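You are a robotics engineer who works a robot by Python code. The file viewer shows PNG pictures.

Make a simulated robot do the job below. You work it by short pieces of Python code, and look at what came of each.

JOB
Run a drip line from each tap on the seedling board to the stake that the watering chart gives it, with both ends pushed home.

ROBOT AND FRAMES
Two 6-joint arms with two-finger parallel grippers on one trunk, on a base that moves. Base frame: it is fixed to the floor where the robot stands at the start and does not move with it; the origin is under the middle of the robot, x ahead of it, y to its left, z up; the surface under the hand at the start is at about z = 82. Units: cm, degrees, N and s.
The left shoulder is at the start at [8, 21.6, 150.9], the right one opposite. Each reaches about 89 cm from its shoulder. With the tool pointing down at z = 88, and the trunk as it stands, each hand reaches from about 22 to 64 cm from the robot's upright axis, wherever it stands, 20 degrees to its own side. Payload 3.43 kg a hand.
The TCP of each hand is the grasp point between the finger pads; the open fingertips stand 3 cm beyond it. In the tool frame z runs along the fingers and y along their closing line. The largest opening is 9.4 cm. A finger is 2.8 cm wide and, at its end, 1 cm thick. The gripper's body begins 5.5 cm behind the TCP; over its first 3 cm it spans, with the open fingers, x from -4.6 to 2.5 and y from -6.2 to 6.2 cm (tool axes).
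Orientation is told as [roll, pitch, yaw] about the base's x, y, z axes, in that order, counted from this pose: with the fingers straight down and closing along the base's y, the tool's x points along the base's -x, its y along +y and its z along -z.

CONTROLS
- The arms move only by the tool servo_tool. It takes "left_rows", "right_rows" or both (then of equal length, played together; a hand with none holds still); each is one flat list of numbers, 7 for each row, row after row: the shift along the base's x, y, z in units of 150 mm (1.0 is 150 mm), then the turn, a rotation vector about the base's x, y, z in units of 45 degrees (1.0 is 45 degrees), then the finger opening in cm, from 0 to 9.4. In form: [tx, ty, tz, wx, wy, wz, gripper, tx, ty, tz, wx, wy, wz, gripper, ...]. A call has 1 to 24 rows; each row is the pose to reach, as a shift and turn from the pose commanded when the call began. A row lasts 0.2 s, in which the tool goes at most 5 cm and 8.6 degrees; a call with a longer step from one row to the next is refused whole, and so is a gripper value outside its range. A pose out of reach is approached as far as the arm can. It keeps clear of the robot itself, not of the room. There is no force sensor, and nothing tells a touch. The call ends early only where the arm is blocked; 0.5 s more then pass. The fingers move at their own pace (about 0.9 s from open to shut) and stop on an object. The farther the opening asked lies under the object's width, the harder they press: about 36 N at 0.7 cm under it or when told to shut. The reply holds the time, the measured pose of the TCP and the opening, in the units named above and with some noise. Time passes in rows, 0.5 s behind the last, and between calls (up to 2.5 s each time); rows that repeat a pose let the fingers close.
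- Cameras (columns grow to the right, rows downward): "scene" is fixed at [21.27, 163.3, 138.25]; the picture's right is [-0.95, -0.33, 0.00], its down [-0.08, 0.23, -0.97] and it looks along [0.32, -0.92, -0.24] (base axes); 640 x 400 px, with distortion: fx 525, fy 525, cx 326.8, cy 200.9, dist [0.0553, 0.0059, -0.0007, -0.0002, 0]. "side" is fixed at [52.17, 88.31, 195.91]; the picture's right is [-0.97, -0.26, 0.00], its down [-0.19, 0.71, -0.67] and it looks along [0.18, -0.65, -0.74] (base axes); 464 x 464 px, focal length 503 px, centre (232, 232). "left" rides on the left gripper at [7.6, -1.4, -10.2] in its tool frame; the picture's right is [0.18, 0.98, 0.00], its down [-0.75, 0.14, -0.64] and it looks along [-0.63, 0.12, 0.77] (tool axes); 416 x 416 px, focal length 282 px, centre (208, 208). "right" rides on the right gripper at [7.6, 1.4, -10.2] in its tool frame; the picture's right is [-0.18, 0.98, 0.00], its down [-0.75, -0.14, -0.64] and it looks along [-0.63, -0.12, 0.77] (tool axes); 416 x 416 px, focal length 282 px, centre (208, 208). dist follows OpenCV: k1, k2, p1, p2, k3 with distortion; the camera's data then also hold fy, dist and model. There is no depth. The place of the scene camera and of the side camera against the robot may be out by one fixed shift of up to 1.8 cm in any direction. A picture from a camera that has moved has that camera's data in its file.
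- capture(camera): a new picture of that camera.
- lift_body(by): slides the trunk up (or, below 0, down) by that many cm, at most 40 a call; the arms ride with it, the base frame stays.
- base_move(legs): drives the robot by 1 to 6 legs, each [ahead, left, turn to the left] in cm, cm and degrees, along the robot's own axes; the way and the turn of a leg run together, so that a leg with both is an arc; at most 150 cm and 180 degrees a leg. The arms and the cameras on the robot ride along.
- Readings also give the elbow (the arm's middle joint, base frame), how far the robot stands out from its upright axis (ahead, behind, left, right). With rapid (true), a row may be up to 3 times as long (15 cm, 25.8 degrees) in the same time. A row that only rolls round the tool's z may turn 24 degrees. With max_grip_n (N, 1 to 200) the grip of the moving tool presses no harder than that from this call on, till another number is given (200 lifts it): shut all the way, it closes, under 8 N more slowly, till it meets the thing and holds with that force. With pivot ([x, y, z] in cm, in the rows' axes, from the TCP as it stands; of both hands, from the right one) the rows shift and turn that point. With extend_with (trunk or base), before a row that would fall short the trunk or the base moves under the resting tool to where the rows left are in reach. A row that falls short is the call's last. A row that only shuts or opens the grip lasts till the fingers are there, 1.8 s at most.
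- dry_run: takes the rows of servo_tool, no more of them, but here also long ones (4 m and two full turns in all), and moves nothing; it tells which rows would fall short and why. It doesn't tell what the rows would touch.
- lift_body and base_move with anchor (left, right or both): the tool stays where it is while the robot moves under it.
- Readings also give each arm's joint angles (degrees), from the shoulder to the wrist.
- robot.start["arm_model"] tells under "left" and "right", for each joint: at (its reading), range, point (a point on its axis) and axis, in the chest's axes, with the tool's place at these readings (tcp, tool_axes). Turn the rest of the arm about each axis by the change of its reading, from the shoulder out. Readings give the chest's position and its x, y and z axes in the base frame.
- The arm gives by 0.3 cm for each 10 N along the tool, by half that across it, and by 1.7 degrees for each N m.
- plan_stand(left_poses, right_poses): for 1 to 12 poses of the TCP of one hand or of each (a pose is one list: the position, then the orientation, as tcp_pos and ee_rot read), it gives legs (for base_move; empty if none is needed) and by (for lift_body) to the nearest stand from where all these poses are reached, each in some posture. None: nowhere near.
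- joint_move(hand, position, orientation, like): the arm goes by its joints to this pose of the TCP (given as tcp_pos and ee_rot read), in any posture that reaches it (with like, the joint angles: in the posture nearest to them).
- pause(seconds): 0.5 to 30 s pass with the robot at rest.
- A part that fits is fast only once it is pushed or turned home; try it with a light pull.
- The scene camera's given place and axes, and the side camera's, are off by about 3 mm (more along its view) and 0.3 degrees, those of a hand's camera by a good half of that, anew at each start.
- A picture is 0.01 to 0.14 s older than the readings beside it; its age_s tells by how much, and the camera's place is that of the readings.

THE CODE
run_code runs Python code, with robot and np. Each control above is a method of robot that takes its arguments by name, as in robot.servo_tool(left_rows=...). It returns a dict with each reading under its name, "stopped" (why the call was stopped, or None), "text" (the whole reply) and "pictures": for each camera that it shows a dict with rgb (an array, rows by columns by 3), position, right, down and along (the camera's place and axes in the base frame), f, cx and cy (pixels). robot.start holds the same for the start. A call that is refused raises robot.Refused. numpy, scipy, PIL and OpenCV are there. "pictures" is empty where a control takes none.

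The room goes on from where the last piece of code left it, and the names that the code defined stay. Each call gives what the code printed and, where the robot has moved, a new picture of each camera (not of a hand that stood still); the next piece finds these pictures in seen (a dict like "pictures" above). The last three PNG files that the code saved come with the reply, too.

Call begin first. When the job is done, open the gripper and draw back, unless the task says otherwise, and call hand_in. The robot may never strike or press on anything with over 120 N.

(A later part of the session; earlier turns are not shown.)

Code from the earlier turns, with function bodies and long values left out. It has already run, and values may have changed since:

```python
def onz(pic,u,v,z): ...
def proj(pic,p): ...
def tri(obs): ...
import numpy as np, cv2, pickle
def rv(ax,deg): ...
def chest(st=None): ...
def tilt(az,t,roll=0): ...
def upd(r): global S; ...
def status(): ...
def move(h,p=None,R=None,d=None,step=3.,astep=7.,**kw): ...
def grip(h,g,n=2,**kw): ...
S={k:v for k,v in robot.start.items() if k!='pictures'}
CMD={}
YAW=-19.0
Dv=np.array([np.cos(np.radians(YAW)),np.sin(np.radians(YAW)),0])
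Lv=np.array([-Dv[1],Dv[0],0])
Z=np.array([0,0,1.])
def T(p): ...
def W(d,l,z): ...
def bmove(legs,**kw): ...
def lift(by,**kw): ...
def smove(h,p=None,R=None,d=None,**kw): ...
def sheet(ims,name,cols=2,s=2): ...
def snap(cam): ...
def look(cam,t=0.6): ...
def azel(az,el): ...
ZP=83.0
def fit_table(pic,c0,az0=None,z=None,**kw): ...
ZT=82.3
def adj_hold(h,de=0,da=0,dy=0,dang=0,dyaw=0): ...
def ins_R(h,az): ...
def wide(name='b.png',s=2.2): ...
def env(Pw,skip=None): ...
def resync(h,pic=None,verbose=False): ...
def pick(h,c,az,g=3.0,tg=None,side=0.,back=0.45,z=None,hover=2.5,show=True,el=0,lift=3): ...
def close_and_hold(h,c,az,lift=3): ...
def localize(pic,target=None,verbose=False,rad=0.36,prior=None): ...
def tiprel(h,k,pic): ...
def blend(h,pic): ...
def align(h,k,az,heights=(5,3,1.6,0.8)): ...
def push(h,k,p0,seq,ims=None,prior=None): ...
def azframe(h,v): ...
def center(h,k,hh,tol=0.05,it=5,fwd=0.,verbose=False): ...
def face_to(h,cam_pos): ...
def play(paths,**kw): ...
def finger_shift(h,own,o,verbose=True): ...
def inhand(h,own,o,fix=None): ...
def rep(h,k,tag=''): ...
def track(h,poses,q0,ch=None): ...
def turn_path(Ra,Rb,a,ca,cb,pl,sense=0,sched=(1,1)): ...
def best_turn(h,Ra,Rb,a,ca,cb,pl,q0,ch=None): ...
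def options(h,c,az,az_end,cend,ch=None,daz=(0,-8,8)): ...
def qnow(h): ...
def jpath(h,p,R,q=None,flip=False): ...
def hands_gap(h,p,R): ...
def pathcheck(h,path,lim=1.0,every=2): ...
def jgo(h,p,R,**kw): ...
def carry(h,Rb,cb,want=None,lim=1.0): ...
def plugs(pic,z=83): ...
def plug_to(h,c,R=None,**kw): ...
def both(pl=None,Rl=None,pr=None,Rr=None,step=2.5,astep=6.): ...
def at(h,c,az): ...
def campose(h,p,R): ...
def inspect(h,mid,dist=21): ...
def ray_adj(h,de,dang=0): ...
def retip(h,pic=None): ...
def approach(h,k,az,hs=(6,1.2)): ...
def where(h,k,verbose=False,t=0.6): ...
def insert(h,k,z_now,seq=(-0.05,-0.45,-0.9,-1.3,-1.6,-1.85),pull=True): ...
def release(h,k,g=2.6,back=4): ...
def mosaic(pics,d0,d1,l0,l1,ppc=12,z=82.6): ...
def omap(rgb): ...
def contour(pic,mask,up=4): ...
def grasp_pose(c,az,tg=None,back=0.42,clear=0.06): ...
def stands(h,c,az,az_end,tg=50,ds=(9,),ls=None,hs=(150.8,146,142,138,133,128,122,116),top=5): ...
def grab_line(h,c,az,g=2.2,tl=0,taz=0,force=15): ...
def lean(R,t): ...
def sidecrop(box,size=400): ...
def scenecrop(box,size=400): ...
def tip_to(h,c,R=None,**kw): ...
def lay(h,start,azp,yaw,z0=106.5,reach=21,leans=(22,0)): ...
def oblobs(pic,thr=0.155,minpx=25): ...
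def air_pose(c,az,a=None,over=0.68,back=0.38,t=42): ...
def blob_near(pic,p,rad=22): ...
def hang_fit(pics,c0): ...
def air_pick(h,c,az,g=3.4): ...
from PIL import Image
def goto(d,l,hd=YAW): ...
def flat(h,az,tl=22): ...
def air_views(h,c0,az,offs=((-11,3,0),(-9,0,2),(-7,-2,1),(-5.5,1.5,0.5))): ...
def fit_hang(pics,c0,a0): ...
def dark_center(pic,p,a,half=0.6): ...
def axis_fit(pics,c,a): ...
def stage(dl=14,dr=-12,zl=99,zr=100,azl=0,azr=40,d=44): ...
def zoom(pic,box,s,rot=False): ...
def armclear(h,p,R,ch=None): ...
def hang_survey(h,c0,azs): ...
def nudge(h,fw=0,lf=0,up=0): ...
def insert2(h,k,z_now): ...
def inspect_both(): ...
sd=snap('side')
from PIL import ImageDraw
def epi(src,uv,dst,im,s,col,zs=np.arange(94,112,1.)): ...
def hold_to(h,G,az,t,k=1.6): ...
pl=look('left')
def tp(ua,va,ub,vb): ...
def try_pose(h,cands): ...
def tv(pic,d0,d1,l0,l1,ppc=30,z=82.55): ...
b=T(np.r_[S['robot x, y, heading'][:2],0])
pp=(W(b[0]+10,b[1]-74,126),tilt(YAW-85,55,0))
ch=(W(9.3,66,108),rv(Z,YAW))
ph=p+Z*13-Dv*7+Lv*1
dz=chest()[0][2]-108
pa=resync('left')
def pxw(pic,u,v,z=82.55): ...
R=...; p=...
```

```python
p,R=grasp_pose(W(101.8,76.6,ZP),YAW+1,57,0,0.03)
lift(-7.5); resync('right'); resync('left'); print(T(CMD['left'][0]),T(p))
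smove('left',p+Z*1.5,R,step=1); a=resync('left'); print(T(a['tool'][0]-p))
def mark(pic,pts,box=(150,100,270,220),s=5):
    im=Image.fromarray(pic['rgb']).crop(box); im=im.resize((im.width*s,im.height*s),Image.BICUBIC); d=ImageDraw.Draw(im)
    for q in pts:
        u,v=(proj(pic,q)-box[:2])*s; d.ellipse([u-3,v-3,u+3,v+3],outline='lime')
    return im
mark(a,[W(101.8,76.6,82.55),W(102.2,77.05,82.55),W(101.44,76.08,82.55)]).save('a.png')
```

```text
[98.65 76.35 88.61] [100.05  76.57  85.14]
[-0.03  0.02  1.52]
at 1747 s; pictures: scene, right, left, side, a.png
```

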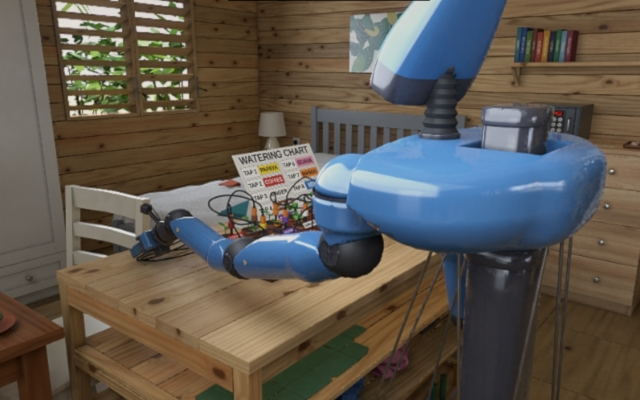

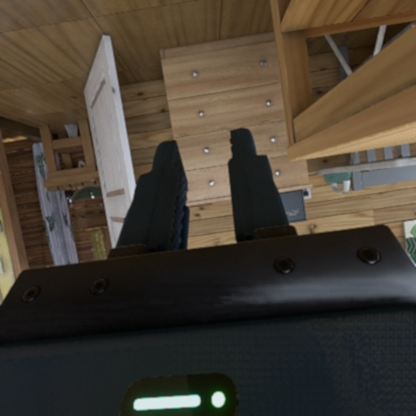

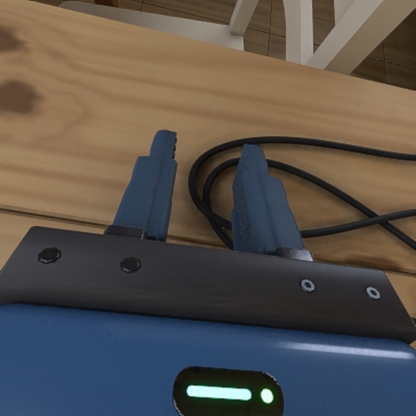

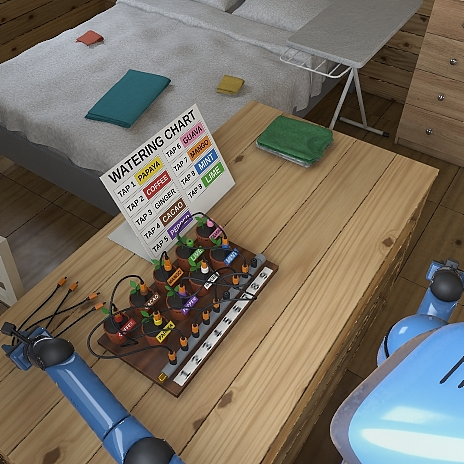

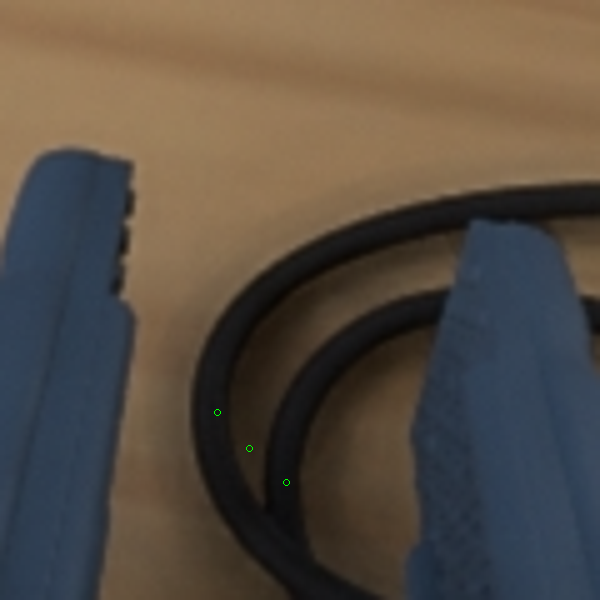

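```python
move('left',d=-Z*1.55,step=0.7); b_=look('left'); print(T(b_['tool'][0]-p))
print(grip('left',0,n=4,max_grip_n=25)); c_=look('left'); print(S['left_finger_gap'])
move('left',d=Z*2-Dv*1,step=0.8); d_=look('left'); print(S['left_finger_gap'])
sheet([mark(x,[]) for x in (b_,c_,d_)],'a.png',3,1)
```

```text
[-0.14  0.03 -0.06]
0.43
0.43
0.43
at 1754 s; pictures: scene, left, side, a.png
```

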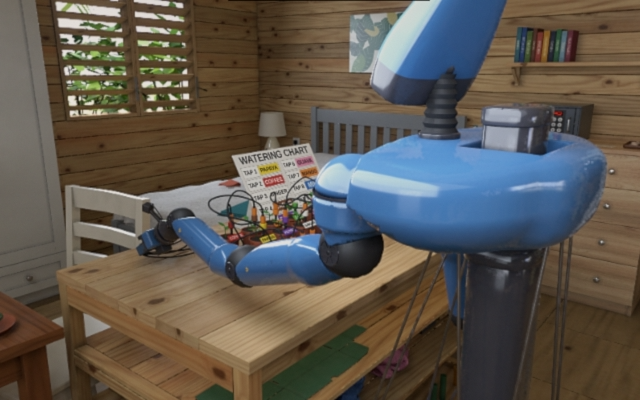

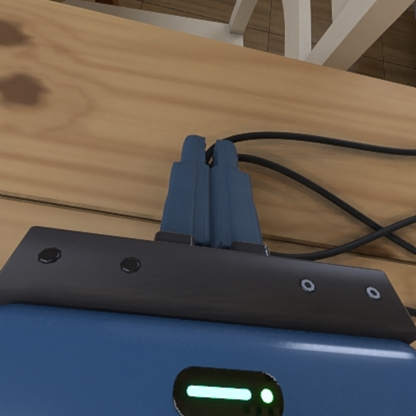

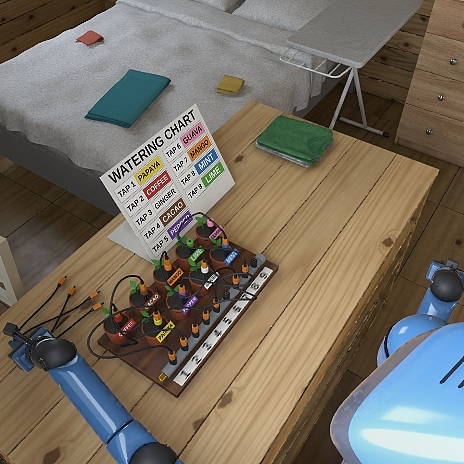

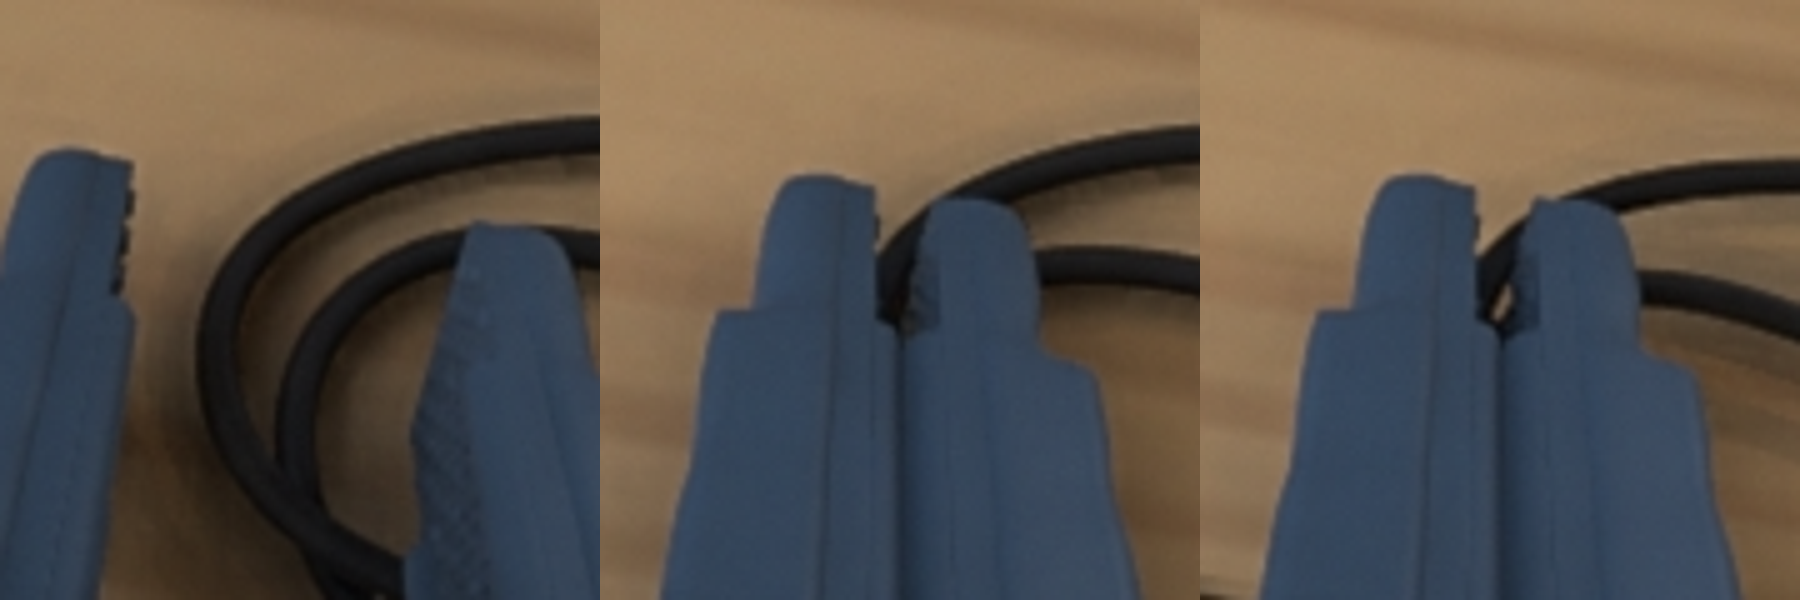

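```python
lift(2); bmove([[0,12,0]]); resync('right'); e_=resync('left'); print(S['left_finger_gap'],T(CMD['left'][0]))
sidecrop((0,230,200,430),700).save('a.png')
```

```text
clock: 1760.5
left_tcp_pos: [122.12, 50.48, 89.15]
left_ee_rot: [0.1, 57.0, 162.3]
left_finger_gap: 0.43
left_joint angles: [-10.1, 61.8, 0.0, 41.8, -13.4, -47.9, -164.4]
left_elbow: [78.2, 71.4, 96.47]
right_tcp_pos: [19.76, -3.24, 86.54]
right_ee_rot: [0.0, -55.0, -103.6]
right_finger_gap: 2.62
right_joint angles: [88.3, 14.6, 0.0, 125.9, 3.4, -85.6, -2.6]
right_elbow: [30.94, 35.34, 76.43]
trunk travel left (down, up): [-43.5, 40.5]
robot x, y, heading: [34.16, 70.6, -19.5]
stands out: [92.9, 39.0, 34.2, 77.5]
chest position: [34.19, 70.13, 110.18]
chest axes: [[0.9432, -0.3321, -0.0003], [0.3321, 0.9432, 0.0001], [0.0002, -0.0002, 1.0]]
stopped in leg 1: the robot was blocked (the scanner: something stands in the base's way); the commanded pose is now the measured one
base [34.16, 70.6, -19.5] [ 9.31 77.88  0.  ]
0.43 [99.12 87.48 89.12]
at 1762 s; pictures: scene, right, left, side, a.png
```

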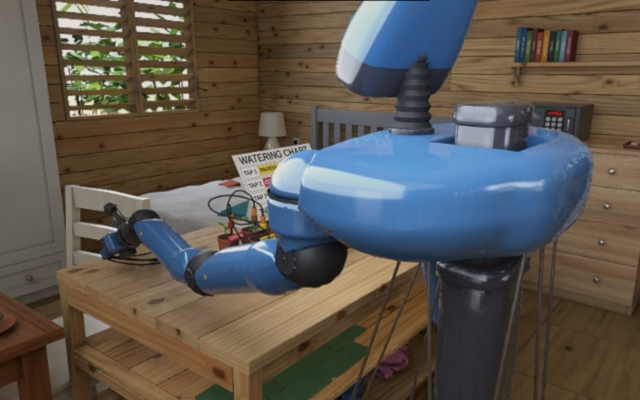

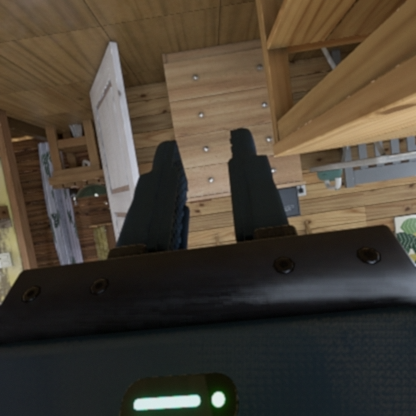

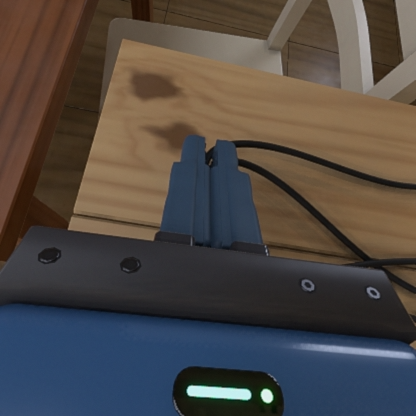

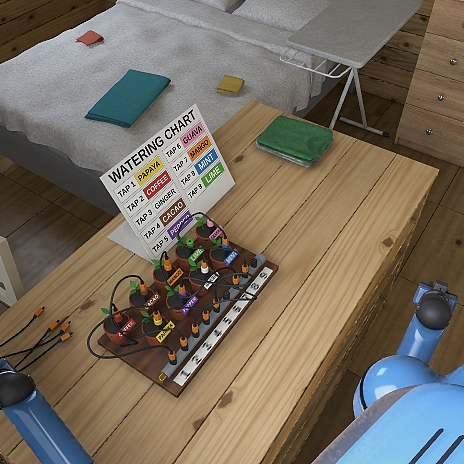

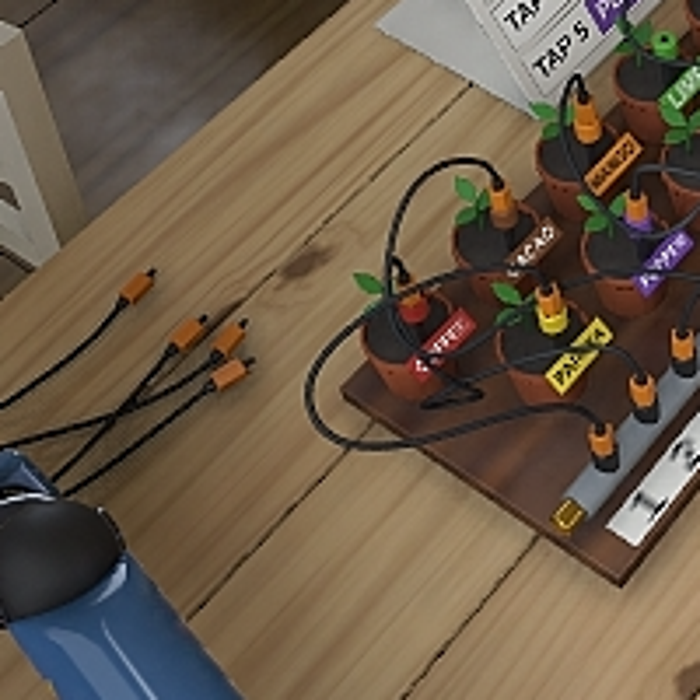

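```python
bmove([[-8,0,0]]); resync('right'); resync('left'); R=CMD['left'][1]
for up_,d,t in ((8,85,54),(9,78,50),(9,70,46),(9,62,42),(5,55,40)):
    lift(up_); resync('right'); resync('left')
    Rn=tilt(YAW+1,t,180); pn=W(d,88,88.5); a=armclear('left',pn,Rn); print(d,a)
    if not a or a[1]<2 or a[-1]<3.5: print('halt'); break
    smove('left',pn,Rn,step=1.5)
print(S['left_finger_gap']); look('left'); sidecrop((0,264,200,464),700).save('a.png')
```

```text
base [26.87, 72.8, -19.7] [ 1.7  77.58  0.  ]
85 ([-11.0, 45.0, 0.0, 61.0, -12.0, -53.0, -166.0], 6, 'elbow', [37.0, 94.0, 95.0], 'wrist', [68.0, 88.0, 101.0], 'table', 5.6)
78 ([-12.0, 32.0, 0.0, 71.0, -13.0, -54.0, -164.0], 8, 'elbow', [31.0, 95.0, 98.0], 'wrist', [62.0, 88.0, 102.0], 'table', 9.3)
70 ([-14.0, 18.0, 0.0, 78.0, -14.0, -52.0, -161.0], 11, 'elbow', [24.0, 95.0, 103.0], 'wrist', [55.0, 88.0, 103.0], 'table', 14.8)
62 ([-16.0, 8.0, 0.0, 78.0, -16.0, -46.0, -156.0], 16, 'elbow', [18.0, 97.0, 110.0], 'wrist', [48.0, 88.0, 104.0], 'table', 16.5)
55 ([-19.0, 0.0, 0.0, 79.0, -19.0, -42.0, -150.0], 22, 'elbow', [13.0, 98.0, 114.0], 'wrist', [42.0, 88.0, 104.0], 'table', 17.0)
0.43
at 1790 s; pictures: scene, right, left, side, a.png
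```

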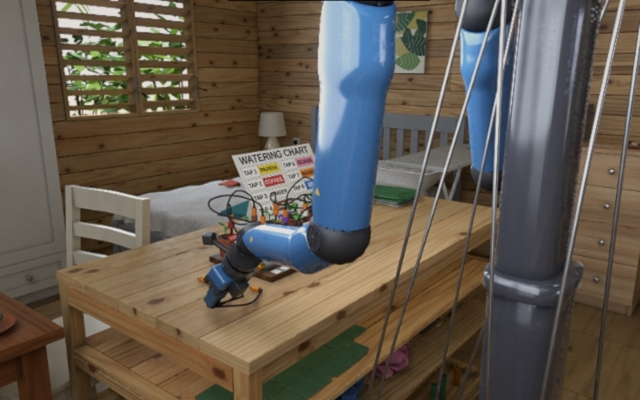

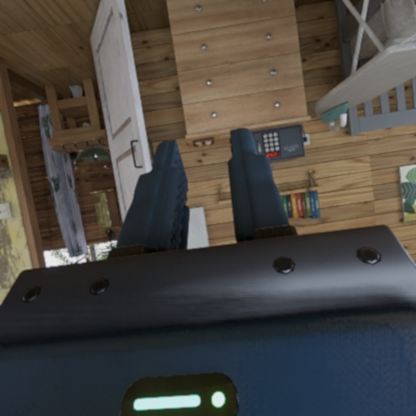

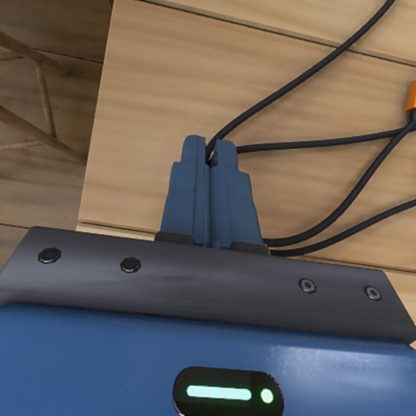

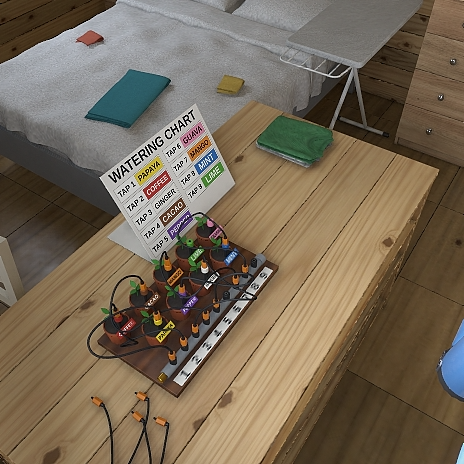

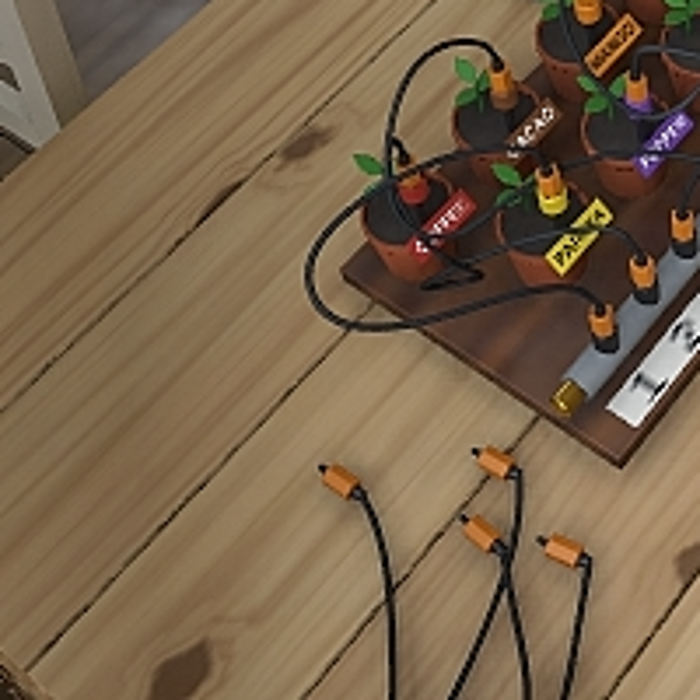

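```python
R=CMD['left'][1]; corner=CMD['left'][0]+R@np.array([-1.4,0,3]); move('left',d=Z*(ZT+0.5-corner[2]),step=1)
grip('left',3.0,n=2,max_grip_n=200); move('left',d=Z*8,step=1.5); grip('left',9.4,n=1)
pp=try_pose('left',[(W(52,76,102),tilt(YAW,42,180)),(W(52,76,102),tilt(YAW+8,42,180))]); smove('left',*pp,step=2); pa=look('left'); print(plugs(pa))
mosaic([pa],50,80,62,94,ppc=28).save('a.png')
```

```text
[ 52.  76. 102.] ([-38.0, 2.0, 0.0, 100.0, -27.0, -69.0, -139.0], 33, 'elbow', [13.0, 96.0, 114.0], 'wrist', [38.0, 76.0, 117.0], 'table', 29.2)
[([78.1, 62.0, 83.0], 596), ([75.7, 54.3, 83.0], 1659), ([74.1, 75.4, 83.0], 289), ([72.8, 63.4, 83.0], 249), ([72.5, 58.7, 83.0], 167), ([69.0, 64.2, 83.0], 152), ([69.0, 54.4, 83.0], 428), ([66.4, 68.4, 83.0], 305), ([64.8, 71.9, 83.0], 298), ([66.3, 63.0, 83.0], 115), ([68.4, 50.0, 83.0], 133), ([66.6, 61.8, 83.0], 69), ([62.8, 63.2, 83.0], 334), ([58.7, 69.4, 83.0], 290), ([60.6, 55.7, 83.0], 428)]
at 1798 s; pictures: scene, left, side, a.png
```

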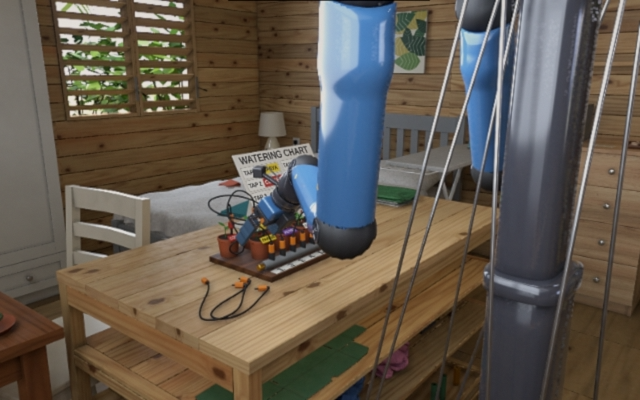

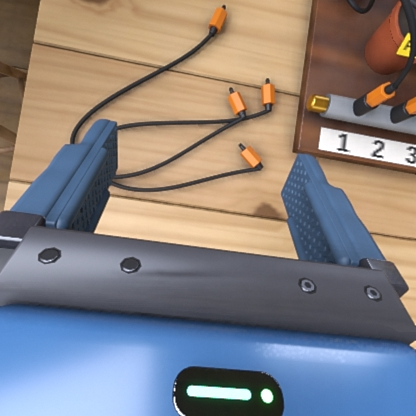

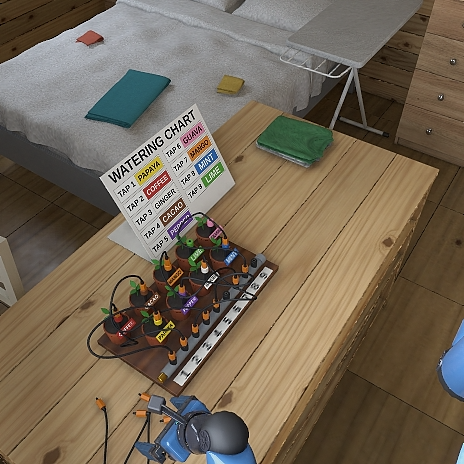

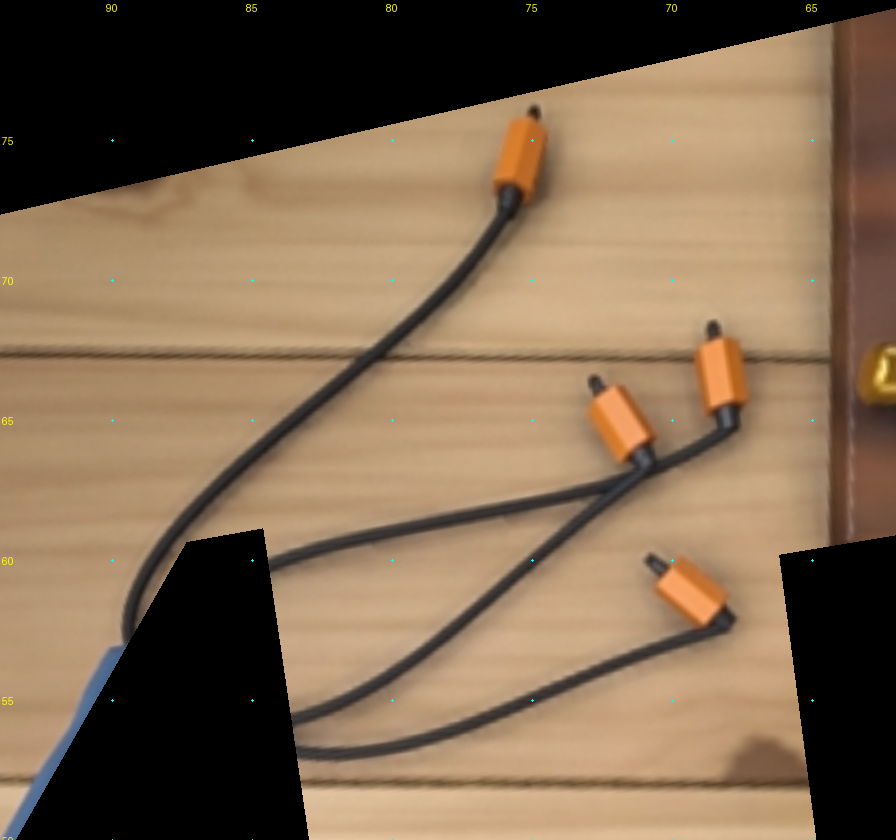

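```python
c1,a1,_,_=fit_table(pa,W(74.1,75.4,ZP),YAW-18); print(T(c1),a1-YAW)
smove('left',W(50,100,112),tilt(YAW+8,45,180),step=2.5)
jgo('left',W(44,118,118),tilt(YAW+20,48,0))
goto(7,74)
print(stands('right',c1,a1,0,ds=(7,),ls=(74,)))
jgo('right',W(58,60,122),tilt(YAW,50,0)); status()
```

```text
[73.93 75.44 83.  ] -15.193577203264283
left path: clear (30.5, 'body', 'table') hands 41.8 tip z min 109.1
base [30.63, 67.72, -18.8] [ 6.91 74.    0.  ]
resync left [-0.19  0.31 -0.06] 0.11
resync right [-0.36  0.36  0.14] 0.19
[(43, 7, 74, 133, [-33.0, 25.0, 0.0, 66.0, -41.0, -60.0, -121.0]), (39, 7, 74, 138, [-33.0, 27.0, 0.0, 54.0, -46.0, -53.0, -112.0]), (38, 7, 74, 128, [-33.0, 24.0, 0.0, 76.0, -38.0, -67.0, -127.0]), (31, 7, 74, 122, [-33.0, 26.0, 0.0, 84.0, -36.0, -75.0, -133.0]), (25, 7, 74, 142, [-33.0, 31.0, 0.0, 40.0, -53.0, -46.0, -101.0])]
right path: clear (24.1, 'finger', 'papaya') hands 28.2 tip z min 119.0
left [ 83.55  92.83 117.98] [  0.4 -47.9   1.1] gap 9.37 q [ 34.8  -9.6   0.  139.9  10.8 -83.3 -11.4] err [-0.07 -0.04  0.1 ] 0.06
right [ 74.5   37.86 122.04] [ -0.1 -49.9 -19. ] gap 2.62 q [-15.1   1.2   0.  136.7 -11.9 -89.   10.3] err [0.13 0.01 0.04] 0.14
chest [30.6, 67.83, 150.28] base [30.41, 67.57, -18.6] t 1817.7
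at 1818 s; pictures: scene, right, left, side
```

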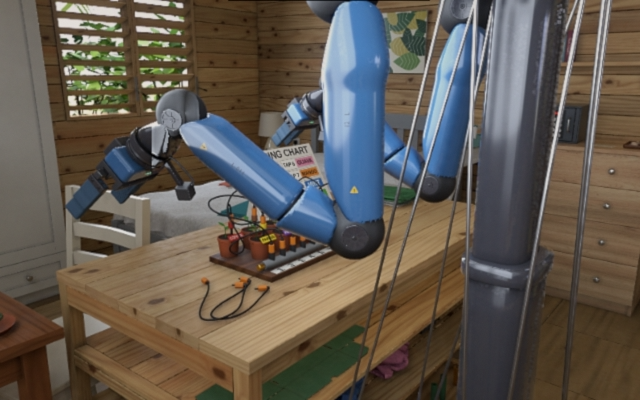

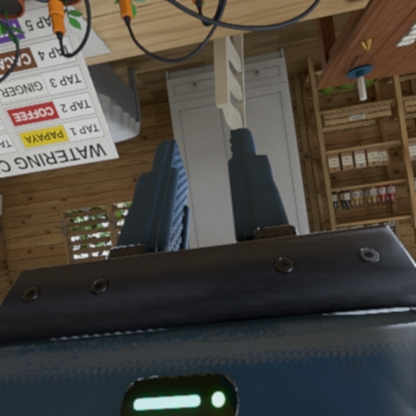

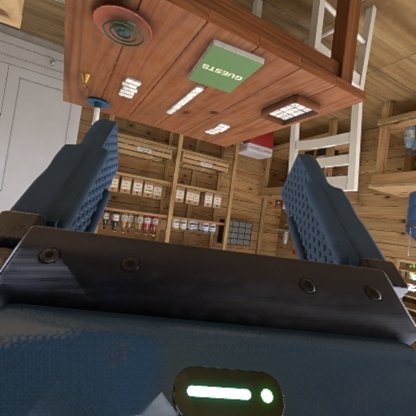

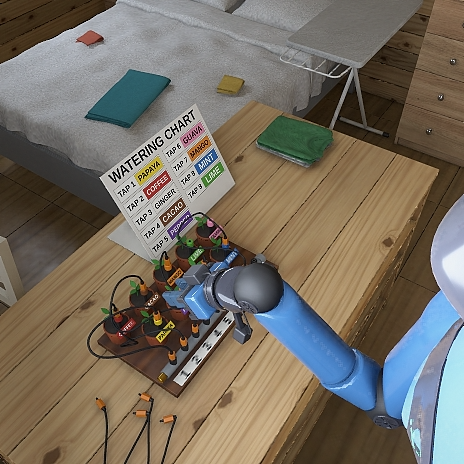

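```python
p,R=grasp_pose(c1,a1)
smove('right',W(58,78,118),step=2.5)
jgo('right',W(62,82,112),R)
lift(-15); resync('left'); resync('right'); print(armclear('right',*CMD['right']),armclear('right',p,R),armclear('left',*CMD['left']))
smove('right',p+Z*3.5-azel(a1,0)*4,R,step=2); resync('right')
ims=pick('right',c1,a1,back=0.42)
```

```text
right path: clear (26.7, 'finger', 1) hands 15.9 tip z min 109.0
([-46.0, 19.0, 0.0, 92.0, -43.0, -84.0, -124.0], 31, 'elbow', [26.0, 64.0, 102.0], 'wrist', [47.0, 86.0, 110.0], 'table', 15.4) ([-33.0, 25.0, 0.0, 61.0, -43.0, -57.0, -117.0], 46, 'elbow', [31.0, 63.0, 104.0], 'wrist', [57.0, 80.0, 99.0], 'table', 11.3) ([35.0, -10.0, 0.0, 140.0, 11.0, -83.0, -11.0], 7, 'elbow', [13.0, 94.0, 99.0], 'wrist', [34.0, 110.0, 117.0], 'table', 21.5)
hover fit [73.93 75.56 83.  ] -16.2
clear [(3.1, 'body', 'table'), (7.2, 'wrist', 'table'), (7.6, 'body', 'pipe')]
down err [-0.11 -0.02  0.06] 0.0 0.3
gap 1.43 1.43 tip found [-0.05 -0.02] 0.84
hold (array([-0.67,  0.05,  2.78]), array([0.64, 0.  , 0.77]))
at 1840 s; pictures: scene, right, left, side, a.png
```

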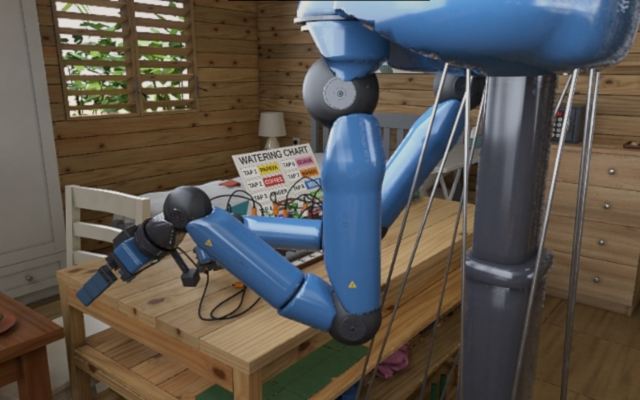

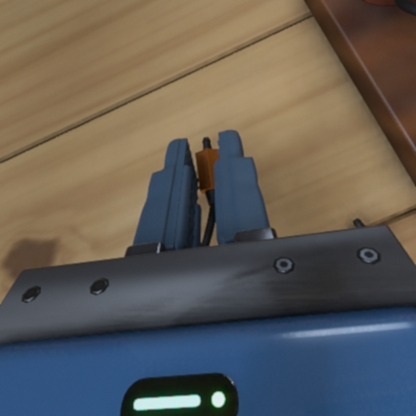

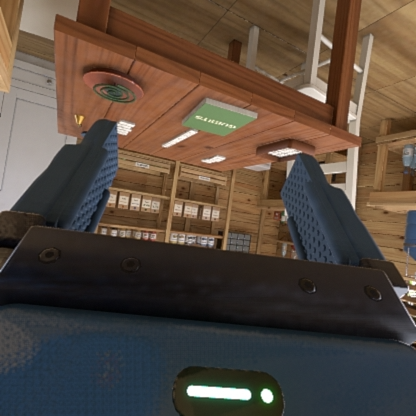

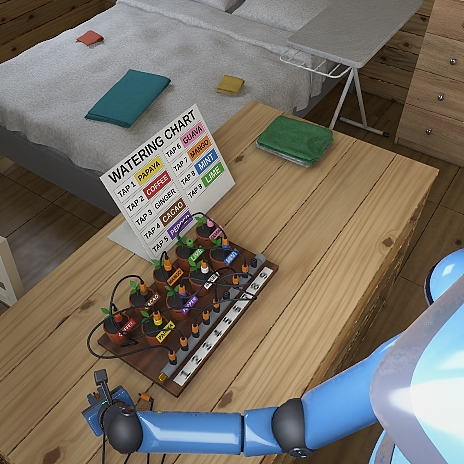

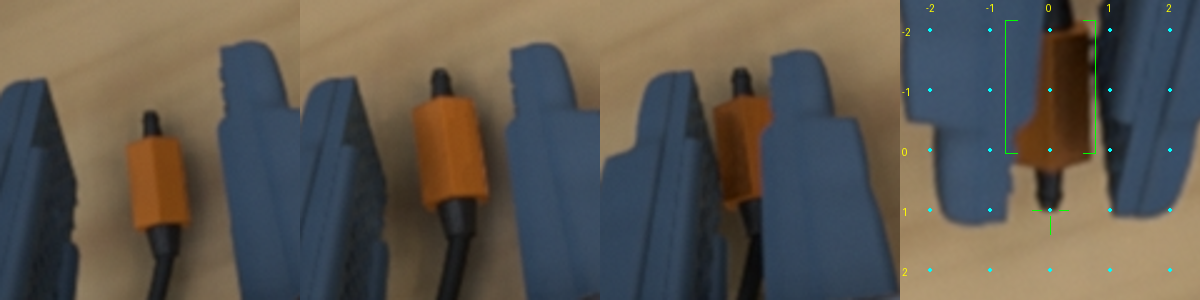

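```python
adj_hold('right',dang=-2)
smove('right',W(62,81,93),step=1.5)
lift(15); resync('left'); resync('right')
carry('right',ins_R('right',0),W(58,76,105))
look('right'); sidecrop((0,264,200,464),600).save('a.png')
```

```text
[(5.2, -164, (1, 2)), (1.9, -164, (1, 1)), (-0.6, -164, (2, 1))]
right path: clear (21.0, 'finger', 1) hands 15.9 tip z min 103.4
at 1862 s; pictures: scene, right, left, side, a.png
```

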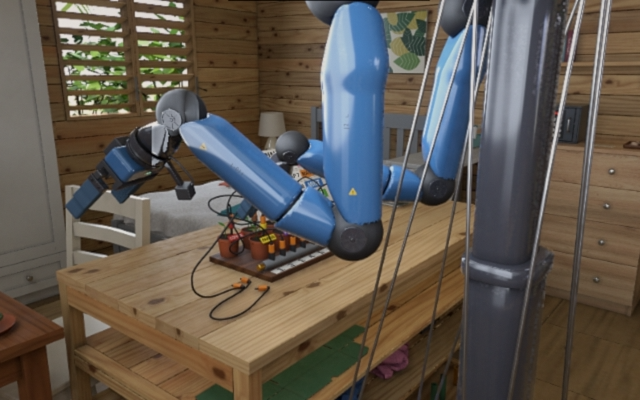

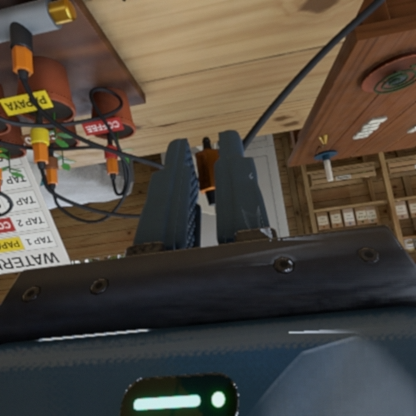

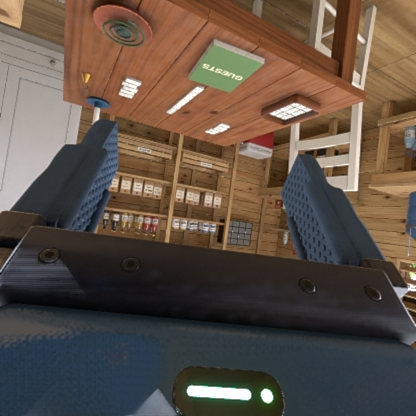

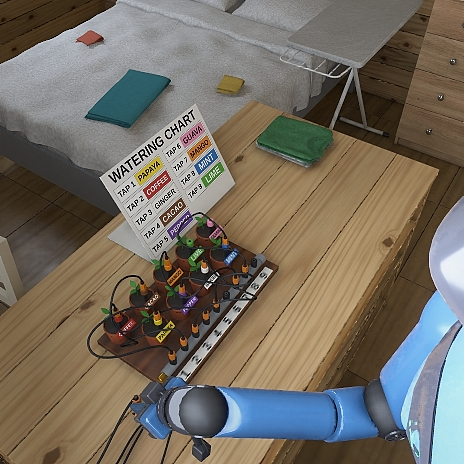

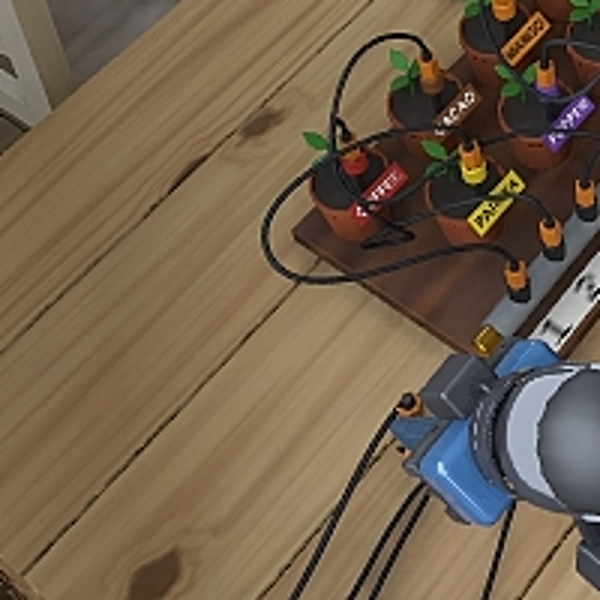

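```python
smove('right',W(62,73,120),flat('right',15,12),step=2)
smove('right',W(63,66,134),flat('right',35),step=2)
goto(-2,77)
smove('left',W(38,100,104),tilt(YAW-30,42,0),step=2.5)
upd(robot.pause(seconds=2)); sd=snap('side'); sc=snap('scene'); pl=snap('left'); print(T(CMD['right'][0]))
print([(round(b[0],1),round(b[1],1),b[2]) for b in oblobs(pl)])
```

```text
base [23.56, 73.45, -19.0] [-1.64 77.12  0.  ]
resync left [-0.19 -0.35 -0.03] 0.14
resync right [-0.17 -0.38 -0.06] 0.39
MSG ["left hand out of reach, approached as far as the arm can: row 4 (row 4: the arm would meet the robot's body; short by 0.9 cm and 2.0 degrees)"]
STOPPED None ['left']
Traceback (most recent call last):
  File "code195", line 4, in <module>
    smove('left',W(38,100,104),tilt(YAW-30,42,0),step=2.5)
    ~~~~~^^^^^^^^^^^^^^^^^^^^^^^^^^^^^^^^^^^^^^^^^^^^^^^^^
  File "code6", line 15, in smove
    return move(h,p,R,**kw)
  File "code43", line 15, in play
    raise Stop()
Stop
at 1873 s; pictures: scene, right, left, side
```

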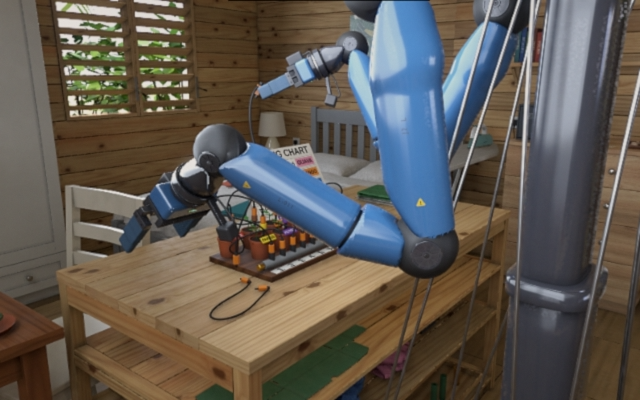

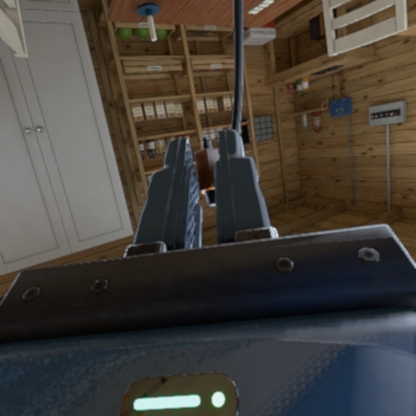

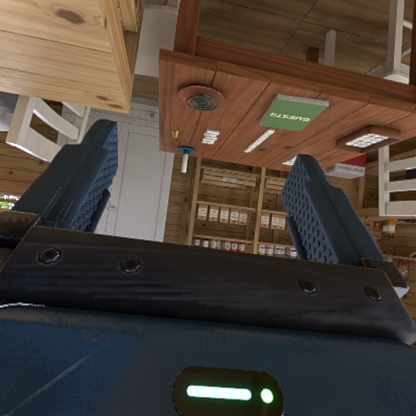

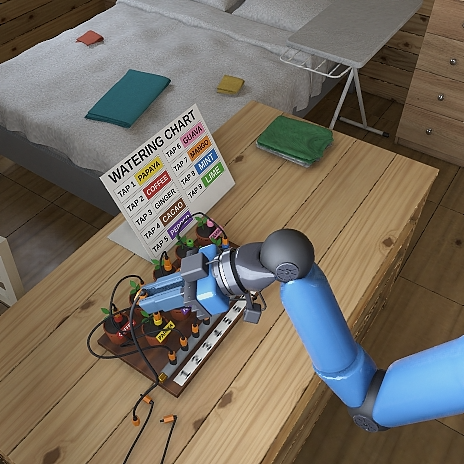

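```python
resync('left'); smove('left',d=Dv*8+Lv*1,step=2)
smove('left',W(44,100,104),tilt(YAW-50,42,0),step=2.5)
sd=snap('side'); sc=snap('scene'); pl=look('left')
c0,e=tri([(sd,136,422),(sc,236,259.5)]); print(T(c0),e,proj(pl,c0))
print([(round(b[0],1),round(b[1],1),b[2]) for b in oblobs(pl)])
```

```text
[60.41 77.75 92.52] [array([-2. ,  0.4]), array([1.6, 0. ])] [180.05 150.4 ]
[(np.float64(328.8), np.float64(43.1), 1115), (np.float64(295.0), np.float64(21.4), 35), (np.float64(358.6), np.float64(39.0), 27), (np.float64(146.5), np.float64(98.0), 139), (np.float64(376.6), np.float64(100.8), 31), (np.float64(177.0), np.float64(117.8), 94), (np.float64(147.7), np.float64(118.2), 119), (np.float64(171.8), np.float64(129.1), 82), (np.float64(380.7), np.float64(134.8), 78), (np.float64(158.3), np.float64(131.7), 46), (np.float64(155.9), np.float64(156.4), 1165), (np.float64(56.8), np.float64(145.2), 69), (np.float64(202.3), np.float64(146.0), 26), (np.float64(201.8), np.float64(168.5), 382), (np.float64(157.9), np.float64(175.5), 34), (np.float64(146.3), np.float64(179.3), 67), (np.float64(116.3), np.float64(181.8), 26), (np.float64(147.0), np.float64(197.0), 123), (np.float64(127.3), np.float64(196.1), 41), (np.float64(190.2), np.float64(198.2), 39), (np.float64(165.6), np.float64(200.8), 47), (np.float64(125.8), np.float64(219.1), 61), (np.float64(215.6), np.float64(222.1), 32), (np.float64(199.7), np.float64(232.2), 44), (np.float64(217.4), np.float64(236.1), 50), (np.float64(283.1), np.float64(242.8), 140)]
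at 1877 s; pictures: scene, left, side
```

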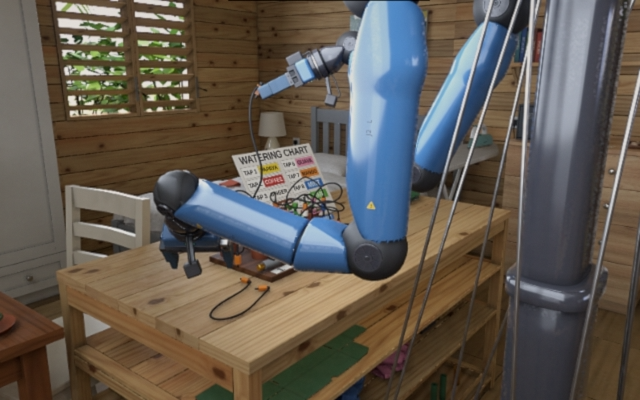

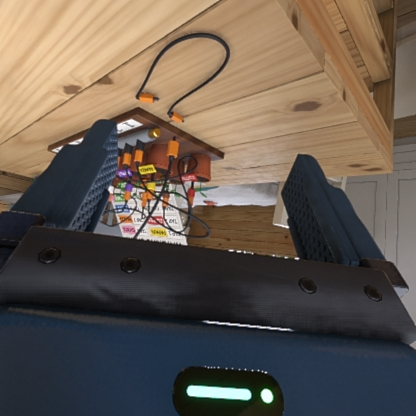

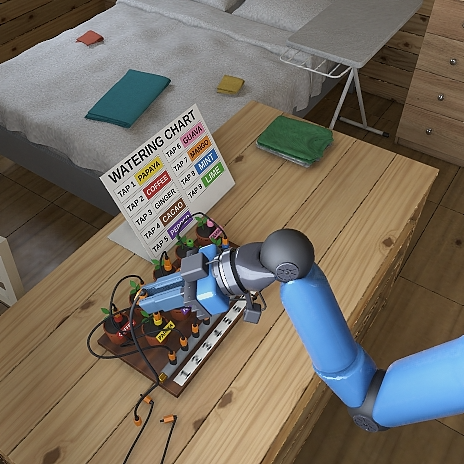

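```python
c0,e=tri([(sd,136,422),(sc,236,259.5),(pl,173.5,149)]); print(T(c0),e)
smove('right',d=Lv*5+Z*2-Dv*1,step=1); upd(robot.pause(seconds=3)); c0=c0+Lv*5+Z*2-Dv*1
for az in (-25,0,25):
    p,R,_=air_pose(c0,az); print(az,armclear('left',p,R),hands_gap('left',p,R))
c,a,P=hang_survey('left',c0,(-25,0,22))
```

```text
[60.03 77.66 92.62] [array([-0.4,  0.8]), array([ 2.9, -0.1]), array([4.2, 1.3])]
-25 ([-14.0, 6.0, 0.0, 85.0, 10.0, -50.0, -15.0], 62, 'elbow', [14.0, 97.0, 115.0], 'wrist', [44.0, 89.0, 112.0], 'table', 24.3) 22.73747950826507
0 ([-24.0, 7.0, 0.0, 84.0, -20.0, -53.0, 30.0], 62, 'elbow', [14.0, 95.0, 115.0], 'wrist', [43.0, 83.0, 112.0], 'table', 24.3) 17.96015358809797
25 ([-31.0, 15.0, 0.0, 73.0, -37.0, -67.0, 64.0], 48, 'elbow', [17.0, 92.0, 116.0], 'wrist', [44.0, 76.0, 112.0], 'table', 24.3) 13.722302240772303
[180. 161. 464.] [197. 167.]
[175. 153. 612.] [198. 164.]
[59.46 80.84 93.95] [[-0.0, 0.0], [0.0, -0.1]]
[ 229.  176. 5309.] [198. 163.]
[56.73 81.64 94.96] [[-6.4, 0.7], [10.5, 3.0], [-4.1, -3.5]]
0.4 0.76 0.0
0.42 0.76 0.2
0.42 0.73 0.3
0.4 0.76 0.0
0.42 0.73 0.2
0.42 0.7 0.4
axis [ 0.01 -0.   -1.  ]
at 1889 s; pictures: scene, right, left, side, b.png
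```

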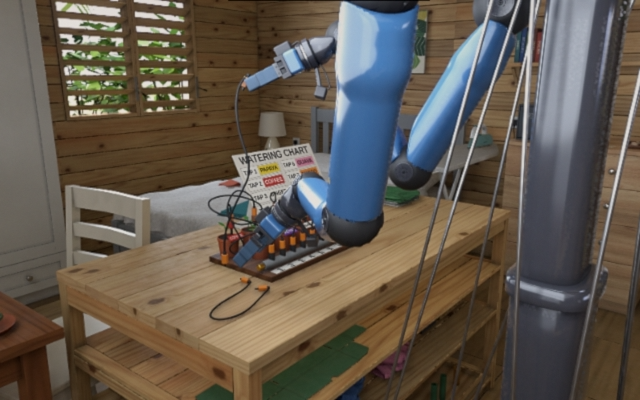

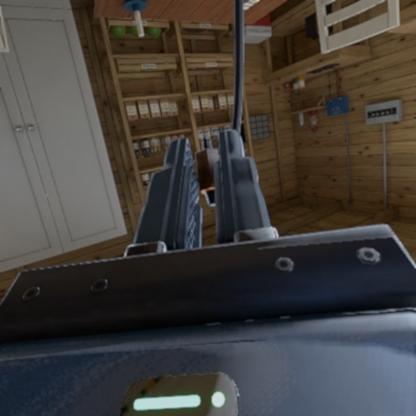

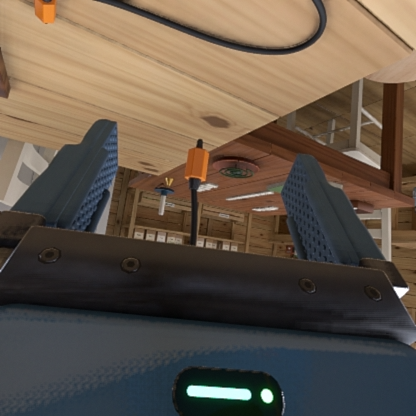

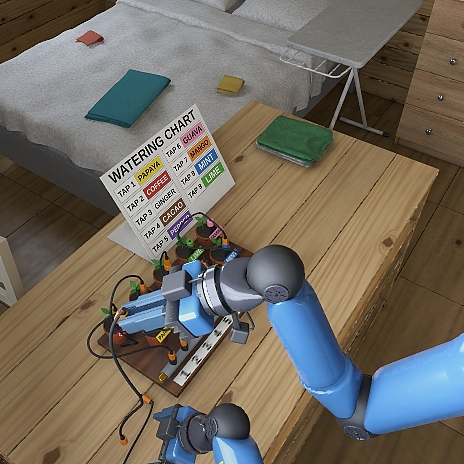

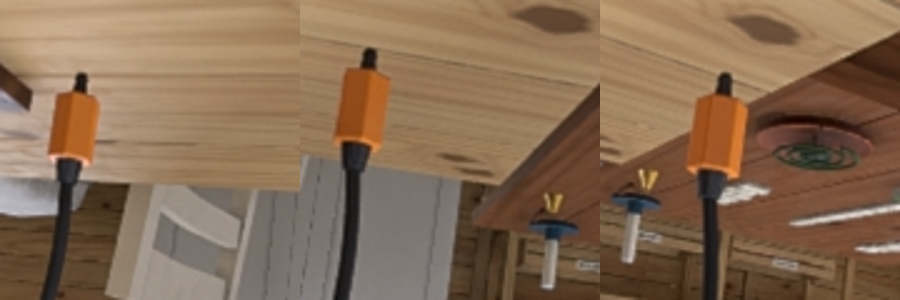

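```python
c,e=tri([(P[0],*blob_near(P[0],c)[:2]),(P[1],*blob_near(P[1],c)[:2]),(P[2],196.9,164.6)]); print(T(c),e)
p,R,_=air_pose(c,5); smove('left',p-azel(YAW+5,0)*5.5+Z*1,R,step=2)
ims=air_pick('left',c,5); sheet(ims,'b.png',3,1)
```

```text
[59.55 80.82 93.96] [array([0.1, 0.5]), array([-0.3,  0.4]), array([ 0.4, -0.9])]
hands 16.043226619153227 [(13.1, 'cam', 'table'), (15.7, 'body', 'table'), (15.8, 'finger', 'pipe')]
tip off [ 0.   -0.05 -0.05] score 0.96 fwd -0.14
left own tip [ 0.03 -0.1 ] 1.03
gap 1.39 1.39
(array([-0.71, -0.02,  2.75]), array([0.67, 0.  , 0.74]))
at 1899 s; pictures: scene, left, side, b.png
```

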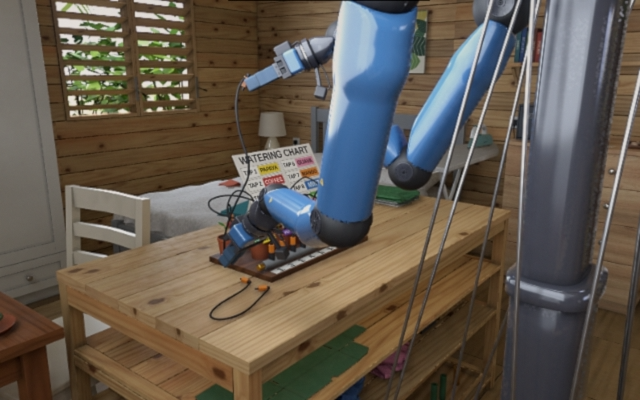

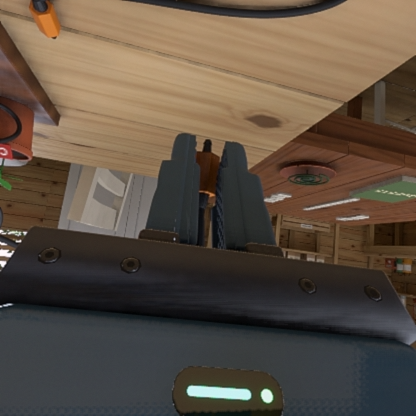

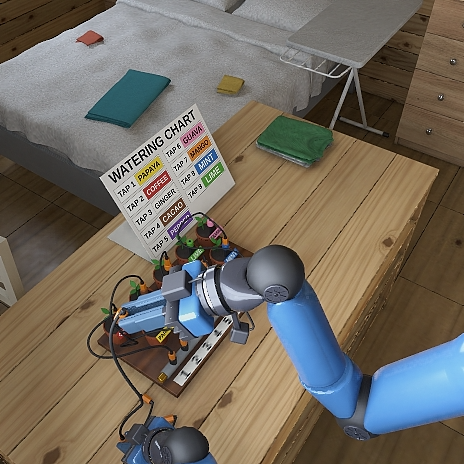

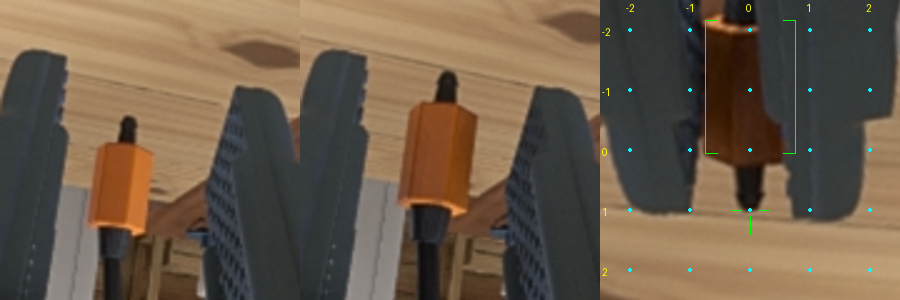

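```python
both(*at('left',W(50,88,100),0),W(51,66,126),flat('right',35,14))
both(*at('left',W(45,90,100),0),*at('right',W(45,62,106),40))
bmove([[-8,0,0],[0,-96,0]]); goto(-2,-19.4)
tl,tr=inspect_both()
```

```text
base [-16.68, -16.08, -19.5] [-10.54 -20.63   0.  ]
base [-8.27, -17.33, -19.3] [ -2.18 -19.08   0.  ]
obs tip [ 0.15 -0.07] 0.61 e in tool [-0.74  0.01  0.67]
finger edges: end -0.07 +x side -0.03
finger shift along e,a -0.02 -0.07
left own tip [0. 0.] 1.18
obs tip [-0.4   0.05] 0.61 e in tool [ 0.74  0.01 -0.67]
finger edges: end 0.03 +x side -0.13
finger shift along e,a 0.12 -0.06
right own tip [0. 0.] 1.13
at 1918 s; pictures: scene, right, left, side, a.png
```

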